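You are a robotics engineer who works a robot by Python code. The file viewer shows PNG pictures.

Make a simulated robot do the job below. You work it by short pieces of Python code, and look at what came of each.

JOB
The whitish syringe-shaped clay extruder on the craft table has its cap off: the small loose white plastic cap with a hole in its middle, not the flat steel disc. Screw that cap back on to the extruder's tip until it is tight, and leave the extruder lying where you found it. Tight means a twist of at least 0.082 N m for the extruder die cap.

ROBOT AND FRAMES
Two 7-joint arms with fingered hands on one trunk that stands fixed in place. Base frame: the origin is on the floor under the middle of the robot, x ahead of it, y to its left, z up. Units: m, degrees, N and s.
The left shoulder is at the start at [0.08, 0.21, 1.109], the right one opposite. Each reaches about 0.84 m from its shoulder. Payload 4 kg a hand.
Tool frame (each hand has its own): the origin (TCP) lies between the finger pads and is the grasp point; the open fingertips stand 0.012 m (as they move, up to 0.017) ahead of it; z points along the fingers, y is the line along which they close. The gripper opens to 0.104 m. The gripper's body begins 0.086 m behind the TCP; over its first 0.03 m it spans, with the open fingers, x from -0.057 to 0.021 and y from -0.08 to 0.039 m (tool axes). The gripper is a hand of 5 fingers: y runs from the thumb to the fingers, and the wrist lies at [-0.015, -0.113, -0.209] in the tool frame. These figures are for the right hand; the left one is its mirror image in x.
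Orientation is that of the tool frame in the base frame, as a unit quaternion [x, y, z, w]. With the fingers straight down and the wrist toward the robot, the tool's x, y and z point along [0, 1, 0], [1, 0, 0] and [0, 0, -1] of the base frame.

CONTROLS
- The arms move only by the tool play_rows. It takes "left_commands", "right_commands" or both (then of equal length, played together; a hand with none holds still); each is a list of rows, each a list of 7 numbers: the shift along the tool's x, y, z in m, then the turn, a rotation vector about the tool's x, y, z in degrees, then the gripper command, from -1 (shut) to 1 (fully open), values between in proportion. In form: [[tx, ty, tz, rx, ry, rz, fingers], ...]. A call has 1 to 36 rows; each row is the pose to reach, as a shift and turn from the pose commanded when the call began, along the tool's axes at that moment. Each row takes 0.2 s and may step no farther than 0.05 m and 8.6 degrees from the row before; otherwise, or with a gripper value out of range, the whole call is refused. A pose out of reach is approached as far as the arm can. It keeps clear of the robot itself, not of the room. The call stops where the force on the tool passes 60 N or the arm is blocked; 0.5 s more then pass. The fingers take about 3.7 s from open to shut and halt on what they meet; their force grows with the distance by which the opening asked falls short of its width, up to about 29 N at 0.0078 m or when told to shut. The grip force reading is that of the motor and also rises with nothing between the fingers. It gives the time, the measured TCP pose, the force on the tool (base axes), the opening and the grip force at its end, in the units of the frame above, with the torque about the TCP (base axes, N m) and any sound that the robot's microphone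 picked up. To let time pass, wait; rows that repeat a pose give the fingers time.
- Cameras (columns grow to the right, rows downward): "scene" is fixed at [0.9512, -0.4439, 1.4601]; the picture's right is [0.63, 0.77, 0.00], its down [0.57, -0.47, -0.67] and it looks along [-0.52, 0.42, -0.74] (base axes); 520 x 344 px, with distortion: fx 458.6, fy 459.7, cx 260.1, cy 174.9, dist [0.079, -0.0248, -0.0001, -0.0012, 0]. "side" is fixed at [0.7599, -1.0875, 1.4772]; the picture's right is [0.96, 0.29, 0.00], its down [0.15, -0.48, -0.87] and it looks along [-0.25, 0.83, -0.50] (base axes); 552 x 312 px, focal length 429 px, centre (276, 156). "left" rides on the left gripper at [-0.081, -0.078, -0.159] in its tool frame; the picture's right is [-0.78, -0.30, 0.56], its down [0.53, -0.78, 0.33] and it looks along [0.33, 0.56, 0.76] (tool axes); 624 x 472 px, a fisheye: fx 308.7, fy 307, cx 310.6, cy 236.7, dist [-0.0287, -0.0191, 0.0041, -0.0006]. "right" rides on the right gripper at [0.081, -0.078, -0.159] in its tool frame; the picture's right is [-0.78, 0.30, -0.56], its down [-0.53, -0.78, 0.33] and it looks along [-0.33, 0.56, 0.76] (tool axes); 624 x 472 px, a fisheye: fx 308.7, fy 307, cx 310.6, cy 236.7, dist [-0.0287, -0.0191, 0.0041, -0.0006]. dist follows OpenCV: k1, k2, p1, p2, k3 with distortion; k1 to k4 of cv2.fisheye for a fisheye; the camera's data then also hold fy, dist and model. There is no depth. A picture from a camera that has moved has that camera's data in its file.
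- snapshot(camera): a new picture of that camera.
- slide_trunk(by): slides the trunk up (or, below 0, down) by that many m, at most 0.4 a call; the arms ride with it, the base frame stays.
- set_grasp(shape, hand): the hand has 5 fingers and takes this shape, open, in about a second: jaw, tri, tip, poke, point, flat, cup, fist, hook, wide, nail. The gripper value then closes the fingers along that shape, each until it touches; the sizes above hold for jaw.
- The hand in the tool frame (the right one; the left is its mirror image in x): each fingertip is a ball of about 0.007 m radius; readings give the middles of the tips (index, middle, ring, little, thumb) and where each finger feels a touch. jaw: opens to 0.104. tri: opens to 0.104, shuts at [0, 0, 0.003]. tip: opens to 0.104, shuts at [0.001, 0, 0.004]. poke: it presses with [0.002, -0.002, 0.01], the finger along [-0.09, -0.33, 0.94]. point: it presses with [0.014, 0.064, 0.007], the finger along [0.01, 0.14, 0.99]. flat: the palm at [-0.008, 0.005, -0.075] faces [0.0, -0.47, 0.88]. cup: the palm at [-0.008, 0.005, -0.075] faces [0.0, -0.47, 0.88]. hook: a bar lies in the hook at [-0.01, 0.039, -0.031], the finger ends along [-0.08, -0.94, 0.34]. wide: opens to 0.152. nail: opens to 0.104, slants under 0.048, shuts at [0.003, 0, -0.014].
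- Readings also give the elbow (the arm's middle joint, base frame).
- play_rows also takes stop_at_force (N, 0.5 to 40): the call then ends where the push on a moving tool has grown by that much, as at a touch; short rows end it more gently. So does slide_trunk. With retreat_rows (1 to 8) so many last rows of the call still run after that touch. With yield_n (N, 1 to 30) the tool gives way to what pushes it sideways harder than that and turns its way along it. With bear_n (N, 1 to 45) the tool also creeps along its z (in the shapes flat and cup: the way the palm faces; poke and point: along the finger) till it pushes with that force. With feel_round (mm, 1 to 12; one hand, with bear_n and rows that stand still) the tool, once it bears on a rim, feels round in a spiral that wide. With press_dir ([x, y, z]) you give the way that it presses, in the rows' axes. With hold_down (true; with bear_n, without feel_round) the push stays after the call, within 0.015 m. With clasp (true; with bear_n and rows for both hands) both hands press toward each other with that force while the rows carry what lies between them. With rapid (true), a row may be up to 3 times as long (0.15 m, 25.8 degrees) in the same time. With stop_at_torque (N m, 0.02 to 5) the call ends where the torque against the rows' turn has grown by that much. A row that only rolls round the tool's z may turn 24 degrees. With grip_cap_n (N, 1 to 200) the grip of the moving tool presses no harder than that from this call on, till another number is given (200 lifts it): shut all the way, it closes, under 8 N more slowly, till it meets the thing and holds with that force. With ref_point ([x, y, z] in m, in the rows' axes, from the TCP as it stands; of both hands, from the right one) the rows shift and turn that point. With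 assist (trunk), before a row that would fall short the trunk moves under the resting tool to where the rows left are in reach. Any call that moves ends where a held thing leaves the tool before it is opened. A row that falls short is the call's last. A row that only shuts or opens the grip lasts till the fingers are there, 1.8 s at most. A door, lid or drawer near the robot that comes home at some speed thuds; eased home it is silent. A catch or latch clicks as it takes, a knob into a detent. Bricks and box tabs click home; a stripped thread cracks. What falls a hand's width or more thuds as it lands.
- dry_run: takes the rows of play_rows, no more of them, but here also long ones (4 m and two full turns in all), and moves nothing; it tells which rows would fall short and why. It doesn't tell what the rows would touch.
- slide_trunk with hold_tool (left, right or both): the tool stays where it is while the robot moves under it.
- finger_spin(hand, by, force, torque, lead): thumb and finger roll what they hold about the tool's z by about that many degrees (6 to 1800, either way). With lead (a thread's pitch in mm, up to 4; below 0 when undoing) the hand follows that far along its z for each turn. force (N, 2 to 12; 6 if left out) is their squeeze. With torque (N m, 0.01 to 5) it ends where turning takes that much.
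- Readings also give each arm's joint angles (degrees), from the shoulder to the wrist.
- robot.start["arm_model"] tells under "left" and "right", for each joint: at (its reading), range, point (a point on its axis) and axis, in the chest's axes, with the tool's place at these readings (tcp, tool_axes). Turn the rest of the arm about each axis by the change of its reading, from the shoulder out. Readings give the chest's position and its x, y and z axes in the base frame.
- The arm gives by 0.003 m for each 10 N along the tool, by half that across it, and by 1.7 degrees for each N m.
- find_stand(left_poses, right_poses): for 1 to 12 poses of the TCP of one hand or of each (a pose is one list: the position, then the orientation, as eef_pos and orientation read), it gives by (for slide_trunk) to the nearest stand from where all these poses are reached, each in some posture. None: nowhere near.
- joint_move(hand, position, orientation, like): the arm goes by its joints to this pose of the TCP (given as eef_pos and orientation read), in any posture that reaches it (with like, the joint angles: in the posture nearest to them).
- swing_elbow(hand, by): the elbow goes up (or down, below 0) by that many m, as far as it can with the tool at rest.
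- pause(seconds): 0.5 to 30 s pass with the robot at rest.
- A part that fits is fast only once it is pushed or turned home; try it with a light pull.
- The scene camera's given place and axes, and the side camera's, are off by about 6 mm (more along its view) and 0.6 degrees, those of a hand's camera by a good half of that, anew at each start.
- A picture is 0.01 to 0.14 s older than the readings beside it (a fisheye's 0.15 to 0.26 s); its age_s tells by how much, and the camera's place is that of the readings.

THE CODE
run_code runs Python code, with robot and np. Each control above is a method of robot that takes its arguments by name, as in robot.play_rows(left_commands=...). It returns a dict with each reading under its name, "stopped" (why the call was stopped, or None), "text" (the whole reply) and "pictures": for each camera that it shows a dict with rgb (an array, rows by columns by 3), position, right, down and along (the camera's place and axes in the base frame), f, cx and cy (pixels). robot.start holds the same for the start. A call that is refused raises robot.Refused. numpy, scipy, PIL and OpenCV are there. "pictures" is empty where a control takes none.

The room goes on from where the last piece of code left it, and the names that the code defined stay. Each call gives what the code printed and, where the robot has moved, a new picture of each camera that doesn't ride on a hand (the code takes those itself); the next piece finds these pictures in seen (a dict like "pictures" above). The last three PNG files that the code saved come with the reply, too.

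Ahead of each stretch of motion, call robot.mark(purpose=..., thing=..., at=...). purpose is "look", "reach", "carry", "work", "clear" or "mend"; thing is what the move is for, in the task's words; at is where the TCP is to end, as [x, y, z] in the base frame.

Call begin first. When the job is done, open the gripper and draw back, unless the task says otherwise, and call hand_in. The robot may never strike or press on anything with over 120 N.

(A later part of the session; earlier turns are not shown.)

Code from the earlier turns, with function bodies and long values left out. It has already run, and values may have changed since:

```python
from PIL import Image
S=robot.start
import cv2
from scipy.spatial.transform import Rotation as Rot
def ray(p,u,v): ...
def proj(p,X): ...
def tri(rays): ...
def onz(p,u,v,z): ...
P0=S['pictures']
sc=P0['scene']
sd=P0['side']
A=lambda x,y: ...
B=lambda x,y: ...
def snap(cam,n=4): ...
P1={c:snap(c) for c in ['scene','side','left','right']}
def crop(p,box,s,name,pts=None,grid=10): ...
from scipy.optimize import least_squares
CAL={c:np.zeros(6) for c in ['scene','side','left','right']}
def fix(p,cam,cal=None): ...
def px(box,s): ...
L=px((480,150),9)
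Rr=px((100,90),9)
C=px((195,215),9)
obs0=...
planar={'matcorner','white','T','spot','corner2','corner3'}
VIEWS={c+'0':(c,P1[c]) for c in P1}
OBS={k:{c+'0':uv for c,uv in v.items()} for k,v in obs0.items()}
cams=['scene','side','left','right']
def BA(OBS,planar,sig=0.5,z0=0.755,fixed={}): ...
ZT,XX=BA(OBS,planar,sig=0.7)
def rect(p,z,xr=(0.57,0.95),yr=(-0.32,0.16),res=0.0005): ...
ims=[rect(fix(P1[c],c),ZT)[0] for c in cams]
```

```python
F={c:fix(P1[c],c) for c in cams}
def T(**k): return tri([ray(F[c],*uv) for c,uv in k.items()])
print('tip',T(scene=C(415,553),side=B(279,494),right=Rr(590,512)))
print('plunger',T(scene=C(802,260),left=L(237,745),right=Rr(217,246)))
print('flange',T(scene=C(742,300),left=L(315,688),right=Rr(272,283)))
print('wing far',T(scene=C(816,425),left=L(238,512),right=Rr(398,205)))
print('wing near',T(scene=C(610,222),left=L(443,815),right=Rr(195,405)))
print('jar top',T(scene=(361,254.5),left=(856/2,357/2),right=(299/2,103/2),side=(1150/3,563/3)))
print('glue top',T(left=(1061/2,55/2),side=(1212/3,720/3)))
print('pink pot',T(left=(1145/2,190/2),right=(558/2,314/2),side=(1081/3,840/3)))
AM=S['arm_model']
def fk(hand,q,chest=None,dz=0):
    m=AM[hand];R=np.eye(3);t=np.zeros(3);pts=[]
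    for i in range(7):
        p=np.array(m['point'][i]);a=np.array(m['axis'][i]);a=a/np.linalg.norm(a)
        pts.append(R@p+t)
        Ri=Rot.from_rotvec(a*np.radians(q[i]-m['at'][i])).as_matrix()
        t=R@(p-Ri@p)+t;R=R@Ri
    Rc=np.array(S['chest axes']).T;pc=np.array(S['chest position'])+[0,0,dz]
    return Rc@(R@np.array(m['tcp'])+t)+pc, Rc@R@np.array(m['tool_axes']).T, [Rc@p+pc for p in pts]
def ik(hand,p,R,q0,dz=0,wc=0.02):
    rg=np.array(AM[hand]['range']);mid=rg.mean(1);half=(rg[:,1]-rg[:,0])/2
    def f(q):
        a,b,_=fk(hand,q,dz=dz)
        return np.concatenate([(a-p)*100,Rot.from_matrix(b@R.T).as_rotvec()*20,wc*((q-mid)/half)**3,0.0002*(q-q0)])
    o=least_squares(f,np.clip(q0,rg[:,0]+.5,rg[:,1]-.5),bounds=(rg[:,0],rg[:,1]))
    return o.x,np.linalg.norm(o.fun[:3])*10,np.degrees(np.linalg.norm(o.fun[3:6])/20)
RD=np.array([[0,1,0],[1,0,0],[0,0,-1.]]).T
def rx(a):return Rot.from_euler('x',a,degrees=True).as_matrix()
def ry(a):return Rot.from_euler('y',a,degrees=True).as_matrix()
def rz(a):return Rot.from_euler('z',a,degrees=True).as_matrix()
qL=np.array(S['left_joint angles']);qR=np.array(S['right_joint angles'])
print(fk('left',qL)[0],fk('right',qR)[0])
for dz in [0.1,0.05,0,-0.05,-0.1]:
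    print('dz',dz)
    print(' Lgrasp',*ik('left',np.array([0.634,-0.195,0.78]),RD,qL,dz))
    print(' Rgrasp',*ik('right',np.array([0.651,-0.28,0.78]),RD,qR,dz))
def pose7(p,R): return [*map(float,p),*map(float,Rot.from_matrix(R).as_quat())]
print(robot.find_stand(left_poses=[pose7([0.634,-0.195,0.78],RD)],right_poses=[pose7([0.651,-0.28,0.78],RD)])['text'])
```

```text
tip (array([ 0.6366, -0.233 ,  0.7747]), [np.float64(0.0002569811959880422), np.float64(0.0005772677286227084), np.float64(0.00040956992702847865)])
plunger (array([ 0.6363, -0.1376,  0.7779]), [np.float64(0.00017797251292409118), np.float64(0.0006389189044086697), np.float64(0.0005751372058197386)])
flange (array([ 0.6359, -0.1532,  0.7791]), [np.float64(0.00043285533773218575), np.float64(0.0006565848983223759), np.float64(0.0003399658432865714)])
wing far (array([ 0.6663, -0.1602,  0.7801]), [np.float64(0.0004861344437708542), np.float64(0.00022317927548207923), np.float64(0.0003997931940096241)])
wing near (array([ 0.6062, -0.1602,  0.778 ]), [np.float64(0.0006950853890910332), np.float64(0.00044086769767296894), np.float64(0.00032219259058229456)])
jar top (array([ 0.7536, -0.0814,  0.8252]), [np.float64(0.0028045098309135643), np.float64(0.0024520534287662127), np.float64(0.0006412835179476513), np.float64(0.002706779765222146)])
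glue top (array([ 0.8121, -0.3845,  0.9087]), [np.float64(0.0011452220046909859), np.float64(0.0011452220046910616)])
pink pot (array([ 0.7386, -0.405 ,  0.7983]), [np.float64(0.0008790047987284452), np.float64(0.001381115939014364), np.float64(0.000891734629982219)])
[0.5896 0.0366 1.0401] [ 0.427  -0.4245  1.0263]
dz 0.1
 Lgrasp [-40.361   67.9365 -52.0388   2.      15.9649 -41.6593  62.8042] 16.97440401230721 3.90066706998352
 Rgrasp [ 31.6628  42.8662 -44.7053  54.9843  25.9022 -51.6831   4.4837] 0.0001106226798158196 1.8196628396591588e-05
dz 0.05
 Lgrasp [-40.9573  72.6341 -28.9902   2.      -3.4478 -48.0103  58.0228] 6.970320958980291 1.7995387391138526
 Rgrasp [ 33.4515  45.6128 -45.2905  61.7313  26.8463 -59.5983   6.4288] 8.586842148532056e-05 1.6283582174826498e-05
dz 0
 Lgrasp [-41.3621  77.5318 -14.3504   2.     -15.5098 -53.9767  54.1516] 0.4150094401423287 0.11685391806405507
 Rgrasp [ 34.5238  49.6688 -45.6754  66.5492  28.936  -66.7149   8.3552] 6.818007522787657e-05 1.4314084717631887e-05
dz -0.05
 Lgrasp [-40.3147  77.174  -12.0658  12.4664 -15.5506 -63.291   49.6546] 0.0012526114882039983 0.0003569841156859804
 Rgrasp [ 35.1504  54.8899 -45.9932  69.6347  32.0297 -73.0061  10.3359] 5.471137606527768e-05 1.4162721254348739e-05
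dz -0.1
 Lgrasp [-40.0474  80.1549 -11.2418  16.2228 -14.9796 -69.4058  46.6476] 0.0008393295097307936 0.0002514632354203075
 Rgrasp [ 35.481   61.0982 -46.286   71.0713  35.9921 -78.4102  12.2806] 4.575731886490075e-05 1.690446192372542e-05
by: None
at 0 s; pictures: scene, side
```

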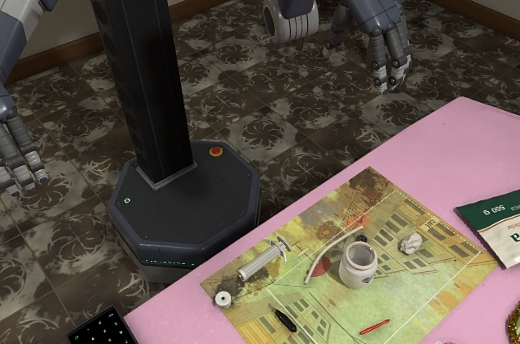

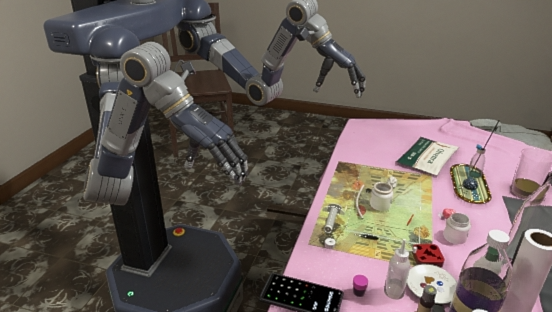

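```python
for a,b in [(0,0),(3,0),(0,3),(3,3),(5,5),(6,4),(8,0),(0,8),(8,8)]:
    R=ry(-b)@rx(-a)@RD
    print(a,b,robot.find_stand(left_poses=[pose7([0.636,-0.19,0.783],R)])['text'],[ (dz,round(ik('left',np.array([0.636,-0.19,0.783]),R,qL,dz)[0][3],1)) for dz in (0,-.05,-.1)])
for pos in [(0.56,-0.10,0.88),(0.58,-0.15,0.88),(0.6,-0.18,0.88),(0.62,-0.2,0.88)]:
  for yaw in [0,20,40]:
    for dz in [0]:
        RL=rz(yaw)@rx(-90)@RD
        q,e1,e2=ik('left',np.array(pos),RL,np.array([-40,77,-12,20,-15,-63,49.]),dz)
        pts=fk('left',q,dz=dz)[2]
        print(pos,yaw,dz,q.round(0),round(e1,1),round(e2,1),'elb',pts[3].round(3),'wr',pts[5].round(3))
  print('   R',*ik('right',np.array(pos)+[0,0,.05],RD,qR,0))
```

```text
0 0 by: None [(0, np.float64(5.0)), (-0.05, np.float64(14.7)), (-0.1, np.float64(17.9))]
3 0 by: None [(0, np.float64(13.8)), (-0.05, np.float64(20.7)), (-0.1, np.float64(23.4))]
0 3 by: None [(0, np.float64(13.6)), (-0.05, np.float64(21.0)), (-0.1, np.float64(24.0))]
3 3 by: None [(0, np.float64(19.8)), (-0.05, np.float64(26.0)), (-0.1, np.float64(28.7))]
5 5 by: -0.1 [(0, np.float64(26.0)), (-0.05, np.float64(31.5)), (-0.1, np.float64(34.2))]
6 4 by: -0.1 [(0, np.float64(26.0)), (-0.05, np.float64(31.5)), (-0.1, np.float64(34.1))]
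8 0 by: -0.1 [(0, np.float64(22.8)), (-0.05, np.float64(28.3)), (-0.1, np.float64(30.7))]
0 8 by: -0.1 [(0, np.float64(22.2)), (-0.05, np.float64(28.5)), (-0.1, np.float64(31.6))]
8 8 by: -0.1 [(0, np.float64(33.1)), (-0.05, np.float64(38.3)), (-0.1, np.float64(41.1))]
(0.56, -0.1, 0.88) 0 0 [-34.  21.  26.  75.  76. -44.   6.] 0.0 0.0 elb [0.152 0.152 0.822] wr [0.446 0.109 0.865]
(0.56, -0.1, 0.88) 20 0 [-14.  12. -16.  85.  30.  -7.  63.] 0.0 0.0 elb [0.125 0.205 0.811] wr [0.382 0.058 0.865]
(0.56, -0.1, 0.88) 40 0 [-37.  12.  -5.  84. -77. -29. 167.] 0.0 0.0 elb [0.118 0.185 0.811] wr [ 0.339 -0.013  0.865]
   R [ 25.6142  68.5701 -61.135   94.2713  37.2925 -95.4268  48.1318] 8.20123357367089e-05 4.8104722914151175e-05
(0.58, -0.15, 0.88) 0 0 [-40.  29.  31.  66.  74. -41.   2.] 0.0 0.0 elb [0.173 0.119 0.837] wr [0.466 0.059 0.865]
(0.58, -0.15, 0.88) 20 0 [-34.  20.   3.  75.  14.  -5.  75.] 0.0 0.0 elb [0.149 0.164 0.819] wr [0.402 0.008 0.865]
(0.58, -0.15, 0.88) 40 0 [-42.  22.  -4.  73. -82. -33. 172.] 0.0 0.0 elb [0.151 0.15  0.822] wr [ 0.359 -0.063  0.865]
   R [ 30.9505  66.9491 -57.8243  91.6617  38.064  -92.5553  39.2456] 6.363333089831217e-05 3.942154343742791e-05
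(0.6, -0.18, 0.88) 0 0 [-43.  36.  36.  58.  72. -40.  -3.] 0.0 0.0 elb [0.192 0.091 0.856] wr [0.487 0.029 0.865]
(0.6, -0.18, 0.88) 20 0 [-39.  26.   8.  67.  12.  -3.  74.] 0.0 0.0 elb [0.168 0.136 0.831] wr [ 0.422 -0.022  0.865]
(0.6, -0.18, 0.88) 40 0 [-55.  29.  15.  65. -90. -28. 172.] 1.5 1.1 elb [0.151 0.103 0.837] wr [ 0.378 -0.091  0.871]
   R [ 32.3885  66.5022 -54.845   87.169   38.237  -90.1557  32.8441] 5.11118178100656e-05 3.3549519316811396e-05
(0.62, -0.2, 0.88) 0 0 [-43.  43.  42.  49.  70. -40.  -9.] 0.0 0.0 elb [0.212 0.069 0.878] wr [0.507 0.009 0.865]
(0.62, -0.2, 0.88) 20 0 [-39.  32.   7.  59.  12.  -0.  74.] 0.0 0.0 elb [0.189 0.12  0.843] wr [ 0.442 -0.042  0.865]
(0.62, -0.2, 0.88) 40 0 [-52.  34.  13.  58. -90. -28. 172.] 3.4 2.4 elb [0.171 0.087 0.85 ] wr [ 0.398 -0.109  0.877]
   R [ 32.0635  66.8009 -52.228   81.9496  38.1462 -87.9166  27.9231] 4.356220661248933e-05 2.9585232811197616e-05
at 0 s; pictures: scene, side
```

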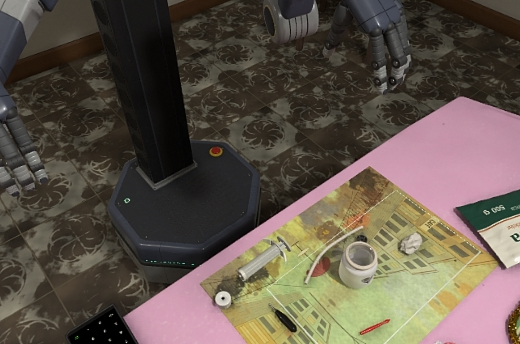

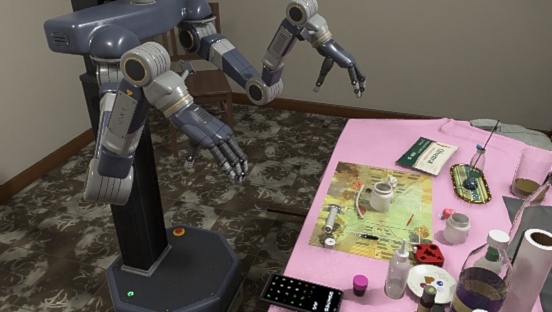

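```python
from scipy.interpolate import CubicSpline, PchipInterpolator
last=S
def upd(r):
    global last
    last=r;return r
def pose(h,r=None):
    r=r or last
    return np.array(r[h+'_eef_pos'],float),Rot.from_quat(r[h+'_orientation']).as_matrix()
GR={'left':1.0,'right':1.0}
def g_of(w): return float(np.clip(w/0.104*2-1,-1,1))
def rows_of(h,PR,gs,start=None):
    p0,R0=start or pose(h)
    return [[*map(float,R0.T@(p-p0)),*map(float,Rot.from_matrix(R0.T@R).as_rotvec(degrees=True)),float(g)] for (p,R),g in zip(PR,gs)]
def path(h,way,n,ts=None,start=None):
    p0,R0=start or pose(h)
    W=[(p0,R0)]+[(np.array(p,float),R) for p,R in way]
    V=np.array([[*p,*Rot.from_matrix(R@R0.T).as_rotvec()] for p,R in W])
    if ts is None:
        d=np.diff(V,axis=0);d=np.maximum(np.linalg.norm(d[:,:3],axis=1),0.25*np.linalg.norm(d[:,3:],axis=1))+1e-6
        ts=np.concatenate([[0],np.cumsum(d)])/d.sum()
    f=PchipInterpolator(ts,V)
    u=np.arange(1,n+1)/n;s=0.5-0.5*np.cos(np.pi*u)
    return [(v[:3],Rot.from_rotvec(v[3:]).as_matrix()@R0) for v in f(s)]
def show(r,hs=('left','right')):
    print('t',r['t'],'stopped',r['stopped'])
    for h in hs:
        print(h,r[h+'_eef_pos'],r[h+'_orientation'],'F',r[h+'_ft_force'],'T',r[h+'_torque'],'w',r[h+'_gripper_width'],'gf',r[h+'_grasp_force'],'q',r[h+'_joint angles'])
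        print('   tips',np.array(r[h+'_fingertips']).tolist())
    print({k:v for k,v in r.items() if k not in S})
RLG=ry(-5)@rx(-5)@RD
pLG=np.array([0.636,-0.197,0.784])
PR=path('left',[(pLG+[0,0,0.06],RLG),(pLG,RLG)],14)
print(robot.dry_run(left_commands=rows_of('left',PR,[1]*14))['text'])
```

```text
every row is in reach
left fingertips at the last pose, as now bent (base frame): [[0.693, -0.202, 0.789], [0.695, -0.185, 0.786], [0.695, -0.168, 0.789], [0.691, -0.151, 0.806], [0.577, -0.196, 0.779]]
at 0 s; pictures: scene, side
```

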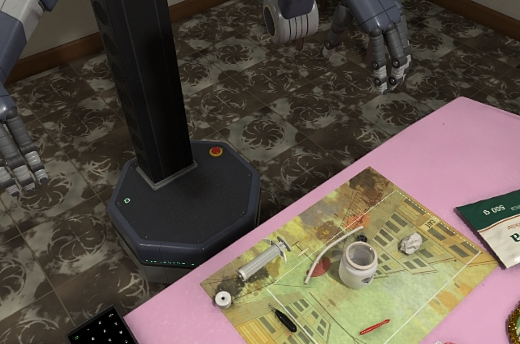

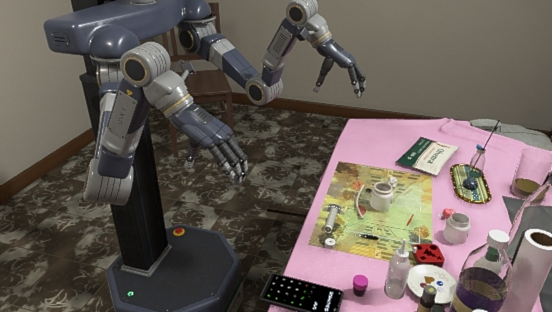

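```python
hov=pLG+[0,0,0.04]
robot.mark(purpose='reach',thing='clay extruder',at=[float(v) for v in pLG])
upd(robot.set_grasp(shape='tri',hand='left'));show(last,['left'])
n=14
PR=path('left',[(pLG+[-0.004,0.02,0.10],RLG),(hov,RLG)],n)
gs=np.maximum(np.linspace(0.85,-0.4,n),g_of(0.042));GR['left']=g_of(0.042)
upd(robot.play_rows(left_commands=rows_of('left',PR,gs)));show(last,['left']);print(last['chest position'])
P2={c:snap(c) for c in cams};r2=last
crop(P2['left'],(0,0,624,472),2,'a.png',grid=50)
crop(P2['right'],(0,0,624,472),2,'b.png',grid=50)
```

```text
t 0.9 stopped None
left [0.5904, 0.0337, 1.038] [0.707, 0.707, 0.0, -0.001] F [0.3, -0.2, 0.1] T [0.02, -0.04, 0.02] w 0.1019 gf 0.2 q [-18.2, 70.4, -5.8, 76.1, -8.1, -111.5, 16.5]
   tips [[-0.0075, 0.0575, 0.0031], [0.009, 0.059, 0.0043], [0.0252, -0.0079, -0.0494], [0.0358, -0.0096, -0.054], [0.0002, -0.0589, 0.0027]]
{}
t 4.8 stopped None
left [0.6346, -0.1951, 0.8255] [0.706, 0.705, -0.003, 0.063] F [0.0, -0.2, 0.2] T [-0.02, 0.03, -0.02] w 0.041 gf 0.1 q [-38.1, 65.9, -11.6, 31.4, -16.9, -63.8, 50.8]
   tips [[-0.0091, 0.028, 0.0045], [0.0084, 0.0288, 0.0043], [0.0248, -0.0072, -0.0545], [0.0364, -0.008, -0.0621], [-0.0008, -0.0295, 0.003]]
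{"left joints allow a turn about the tool's z of": [70.0, -20.0]}
[0.003, -0.0012, 1.1078]
at 5 s; pictures: scene, side, a.png, b.png
```

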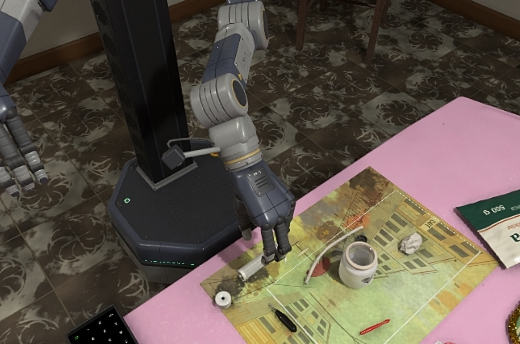

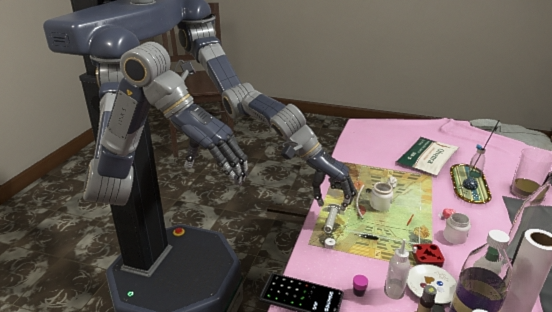

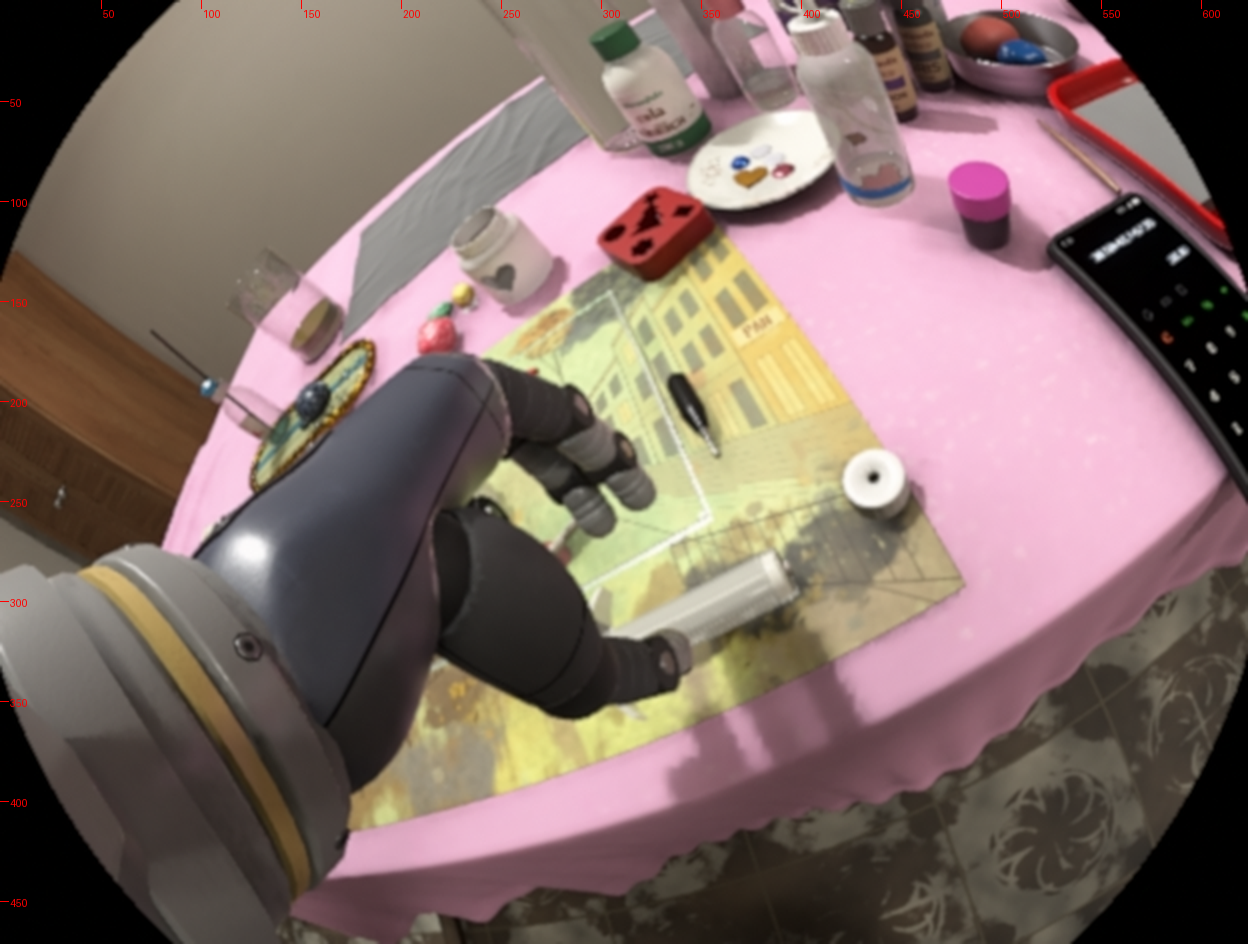

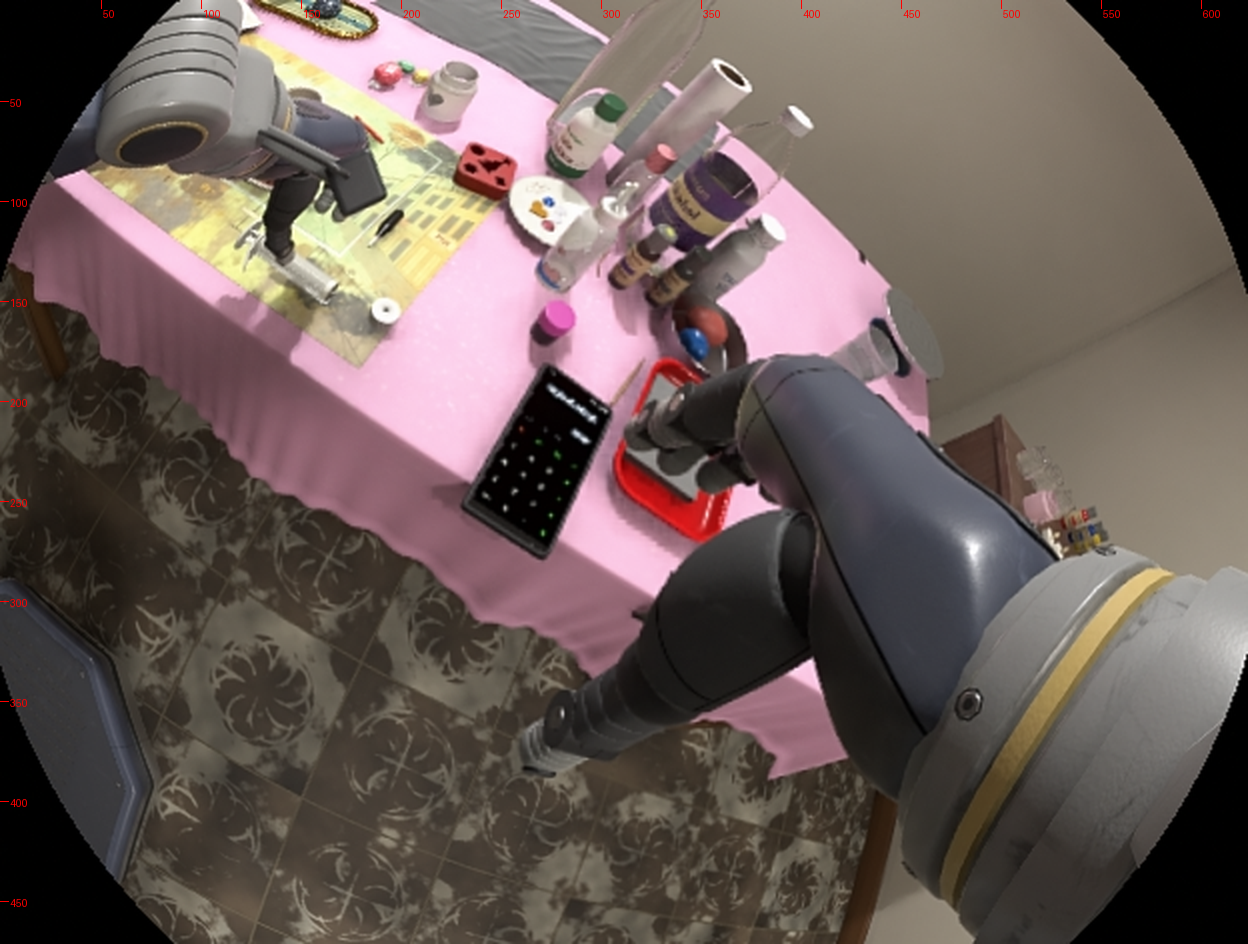

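```python
VIEWS['left1']=('left',P2['left'])
H=lambda x,y:(x/2-.5,y/2-.5)
OBS['cap']['left1']=H(873,477);OBS['matcorner']['left1']=H(966,584);OBS['white']['left1']=H(711,517)
ZT,XX=BA(OBS,planar,sig=0.7,z0=ZT)
FV=lambda v:fix(VIEWS[v][1],VIEWS[v][0])
ims=[rect(FV(v),ZT)[0] for v in ['scene0','left1','left0','right0']]
Image.fromarray(np.vstack([np.hstack(ims[:2]),np.hstack(ims[2:])])).save('a.png')
def tipsW(h,r=None):
    r=r or last;p,R=pose(h,r);return np.array(r[h+'_fingertips'])@R.T+p
def ball(p,X,rad,n=24):
    d=X-p['position'];d/=np.linalg.norm(d);return circ(X,d,rad,n)
def circ(X,d,rad,n=36):
    d=np.array(d,float);d/=np.linalg.norm(d);a=np.cross(d,[.3,.5,.81]);a/=np.linalg.norm(a);b=np.cross(d,a);t=np.linspace(0,2*np.pi,n,endpoint=False)
    return X+rad*(np.outer(np.cos(t),a)+np.outer(np.sin(t),b))
p=FV('left1');tw=tipsW('left')
crop(p,(270,205,490,365),6,'b.png',pts=np.vstack([proj(p,ball(p,tw[i],.007)) for i in (0,1,4)]))
p=fix(P2['side'],'side')
crop(p,(300,165,380,255),11,'c.png',pts=np.vstack([proj(p,ball(p,tw[i],.007)) for i in (0,1,4)]))
```

```text
scene [-0.3507  5.8579 -1.9626] [-0.5891 -0.0858  0.3295]
side [ 2.9601 -1.2184  5.0886] [-0.0555 -0.0833  0.1328]
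left [-1.4354  1.2146 -0.0671] [-0.141  -0.1445 -0.2339]
right [ 1.6241  1.4973 -1.303 ] [-0.0533  0.042   0.3263]
z 0.7648784287257037 0.002977741928741912 rms 0.6699803917384253 pt0 sd [0.0023 0.002  0.003 ]
at 5 s; pictures: a.png, b.png, c.png
```

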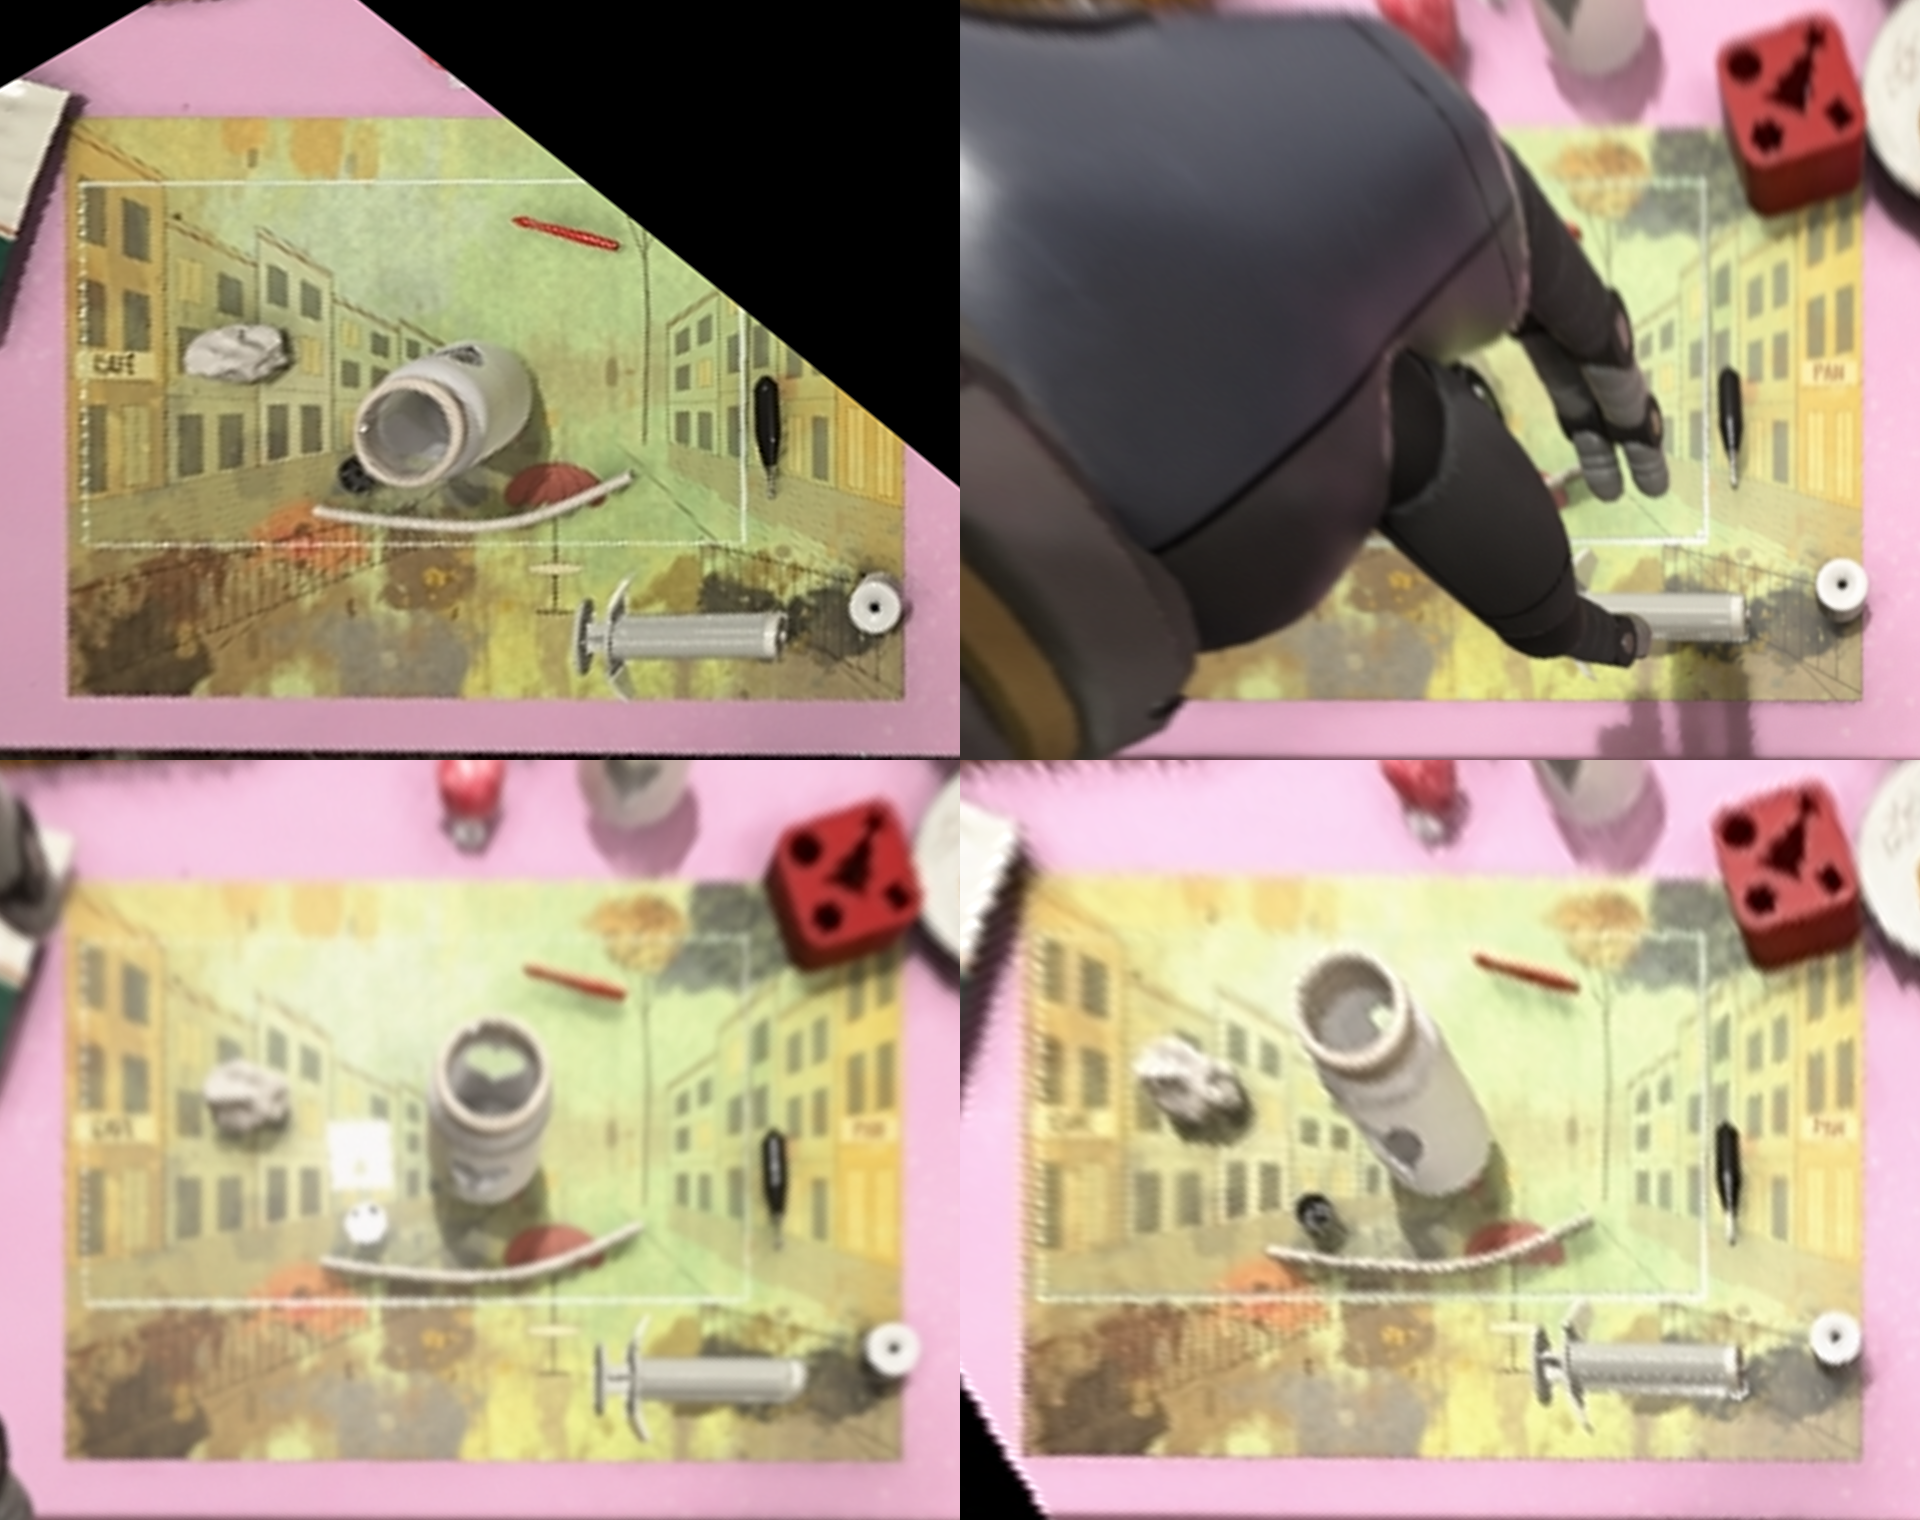

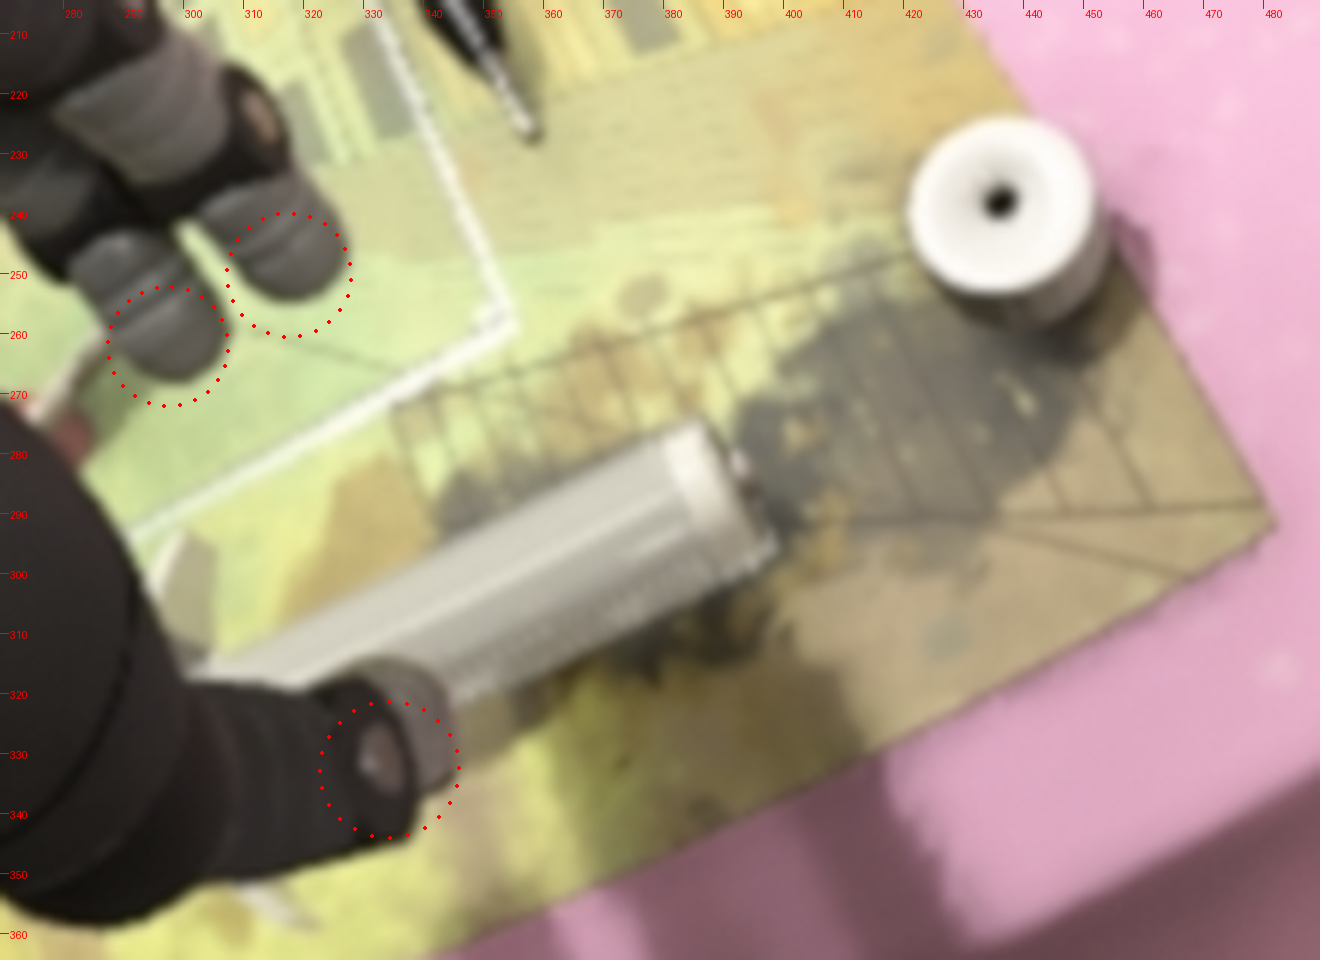

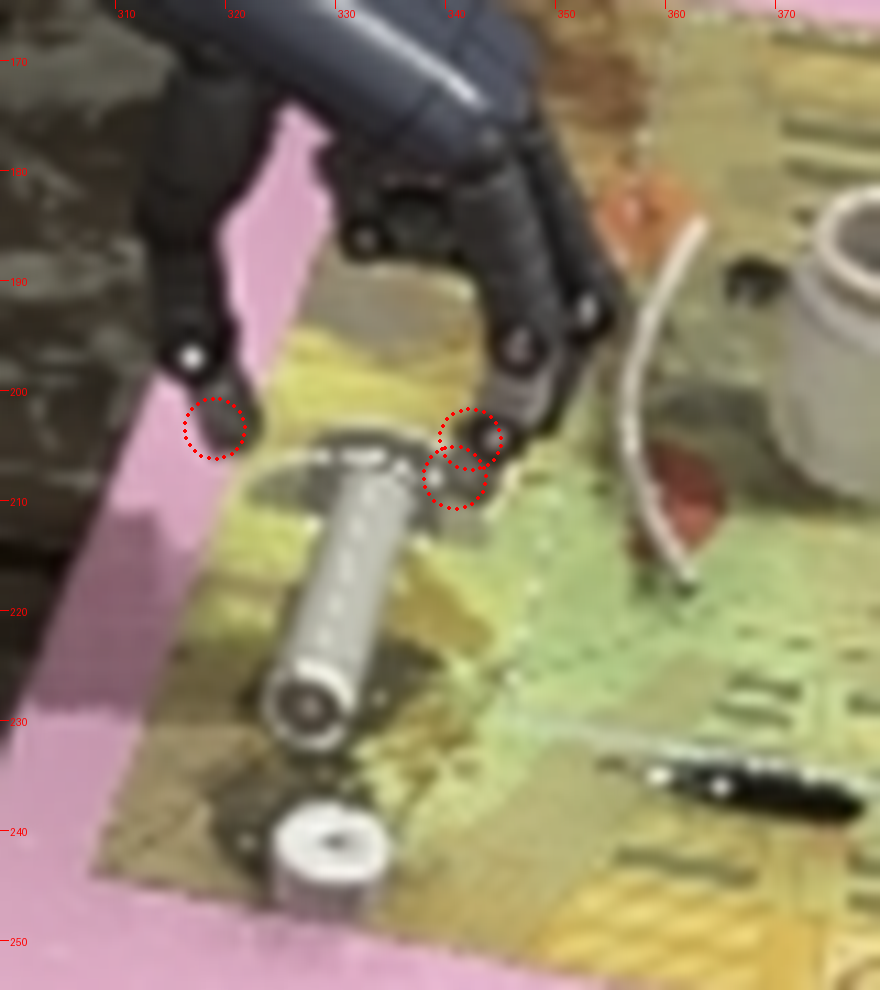

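```python
FIXED={}
Q=px((270,205),6);Q2=px((300,165),11)
VIEWS['side1']=('side',P2['side'])
OBS['li1']={'left1':Q(292,244),'side1':Q2(462,478)};FIXED['li1']=tw[0]
OBS['lm1']={'left1':Q(172,326)};FIXED['lm1']=tw[1]
OBS['lt1']={'left1':Q(390,725),'side1':Q2(228,420)};FIXED['lt1']=tw[4]
# mat pattern points (pixel in the rectified picture)
feat=[(120,215),(120,305),(115,365),(120,445),(250,455),(205,440),(285,285),(130,650),(200,580),(350,605),(435,580),(555,590),(480,660),(695,345),(695,420),(820,440),(870,370),(865,305),(800,290),(645,160),(735,190),(730,530),(790,555),(330,150),(885,680),(615,370)]
def hp(im):
    g=im.astype(np.float32);return cv2.GaussianBlur(g,(0,0),2.0)-cv2.GaussianBlur(g,(0,0),10)
def match(vs,ref_order=('scene0','left0'),W=24,SR=14,thr=0.72):
    RC={v:rect(FV(v),ZT) for v in set(vs)|set(ref_order)};HP={v:hp(RC[v][0]) for v in RC}
    G=RC[ref_order[0]][1];cnt={}
    for k,(x,y) in enumerate(feat):
        nm='f%d'%k
        ref=next(v for v in ref_order if RC[v][0][y-W-12:y+W+12,x-W-12:x+W+12].min(axis=(0,1)).max()>3)
        if nm in OBS and ref in OBS[nm]:
            X=onz(FV(ref),*OBS[nm][ref],ZT);yf=(0.95-X[0])/.0005;xf=(0.16-X[1])/.0005
        else: X=G[y,x];xf,yf=x,y
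        t=cv2.getRectSubPix(HP[ref],(2*W+1,2*W+1),(float(xf),float(yf)))
        o=dict(OBS.get(nm,{}));o[ref]=tuple(proj(FV(ref),X)[0])
        for v in vs:
            if v==ref: continue
            s=cv2.getRectSubPix(HP[v],(2*(W+SR)+1,)*2,(float(xf),float(yf)))
            m=cv2.matchTemplate(s,t,cv2.TM_CCOEFF_NORMED);_,mx,_,(i,j)=cv2.minMaxLoc(m)
            if mx<thr or i in(0,2*SR) or j in (0,2*SR): continue
            di=i-SR+.5*(m[j,i-1]-m[j,i+1])/(m[j,i-1]-2*mx+m[j,i+1]);dj=j-SR+.5*(m[j-1,i]-m[j+1,i])/(m[j-1,i]-2*mx+m[j+1,i])
            o[v]=tuple(proj(FV(v),X+[-dj*.0005,-di*.0005,0])[0]);cnt[v]=cnt.get(v,0)+1
        if len(o)>1: OBS[nm]=o;planar.add(nm)
    print(cnt)
match(['scene0','side0','left0','right0','left1'])
ZT,XX=BA(OBS,planar,sig=0.5,z0=ZT,fixed=FIXED)
print(XX['cap'],[(XX[k]-FIXED[k])*1000 for k in FIXED])
F={c:FV(c+'0') for c in cams};F['l1']=FV('left1')
print('tip',T(scene=C(415,553),side=Q2(310,707),right=Rr(590,512),l1=Q(738,487)))
print('plunger',T(scene=C(802,260),left=L(237,745),right=Rr(217,246)))
print('flange',T(scene=C(742,300),left=L(315,688),right=Rr(272,283)))
```

```text
{'side0': 22, 'left0': 21, 'right0': 26, 'left1': 10}
scene [-0.4787  8.9464 -2.3436] [-0.3386 -0.0322  0.2106]
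side [ 2.9131 -1.2236  4.2513] [-0.1393 -0.2242 -0.3543]
left [-0.9937  3.8136 -0.46  ] [-0.2508 -0.3989 -0.1755]
right [ 0.5308  3.2154 -2.0926] [-0.0355 -0.0816  0.0812]
z 0.7607389017688073 0.0012728913360408513 rms 0.5842784896977394 pt0 sd [0.0011 0.0009 0.0014]
[ 0.6508 -0.2779  0.7739] [array([ 0.4602, -0.0914,  0.2111]), array([-0.4397,  0.3804, -0.1617]), array([ 1.3158, -0.4919,  1.0506])]
tip (array([ 0.6363, -0.231 ,  0.7702]), [np.float64(0.0004274365929132727), np.float64(0.0007439362367323089), np.float64(0.0002167337809920565), np.float64(0.0005750286392861257)])
plunger (array([ 0.6357, -0.1348,  0.7729]), [np.float64(7.384466393465237e-05), np.float64(0.0003015455941028983), np.float64(0.0002876661409485285)])
flange (array([ 0.6353, -0.1505,  0.7741]), [np.float64(0.0004593414827065755), np.float64(0.0005110712485399195), np.float64(0.0001461563326892026)])
at 5 s; pictures: none, as the robot has not moved
```

```python
p=F['l1']
def raydist(p,uv,a,b):
    o,d=ray(p,*uv);n=np.cross(d,b-a);n/=np.linalg.norm(n);return (o-a)@n
a=np.array([0.6363,-0.2305,0.7712]);b=np.array([0.6353,-0.1505,0.7738])
for uv in [Q(660,436),Q(450,540),Q(260,636),Q(720,582),Q(600,640),Q(480,698),Q(695,420),Q(770,555)]: print(round(raydist(p,uv,a,b)*1000,1),end=' ')
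print()
rim=[Q(907,210),Q(1005,117),Q(1093,195),Q(995,292),Q(935,270),Q(1068,138),Q(935,145),Q(1068,260)]
for z in (0.772,0.773,0.774):
    Xs=np.array([onz(p,*uv,z) for uv in rim]);o=least_squares(lambda c:np.linalg.norm(Xs[:,:2]-c[:2],axis=1)-c[2],[.65,-.28,.012]);print(z,o.x,onz(F['scene'],*C(252,752),z),onz(F['side'],*Q2(331,843),z))
cc=np.array([0.6508,-0.2779,ZT])
M=np.vstack([circ(a,b-a,.0105),circ(b,b-a,.0105),circ((a+b)/2,b-a,.0105),circ(cc,[0,0,1],.0125),circ(cc+[0,0,.0125],[0,0,1],.0125)])
crop(p,(330,205,490,335),8,'a.png',pts=proj(p,M))
crop(F['side'],(305,195,355,255),16,'b.png',pts=proj(F['side'],M))
crop(F['scene'],(205,230,295,315),11,'c.png',pts=proj(F['scene'],M))
```

```text
9.5 10.3 10.3 -10.6 -10.2 -10.1 9.2 -10.6 
0.772 [ 0.6516 -0.278   0.0125] [ 0.6503 -0.2782  0.772 ] [ 0.6503 -0.2766  0.772 ]
0.773 [ 0.6511 -0.2779  0.0124] [ 0.6507 -0.2784  0.773 ] [ 0.6505 -0.2778  0.773 ]
0.774 [ 0.6506 -0.2779  0.0124] [ 0.6512 -0.2787  0.774 ] [ 0.6507 -0.2789  0.774 ]
at 5 s; pictures: a.png, b.png, c.png
```

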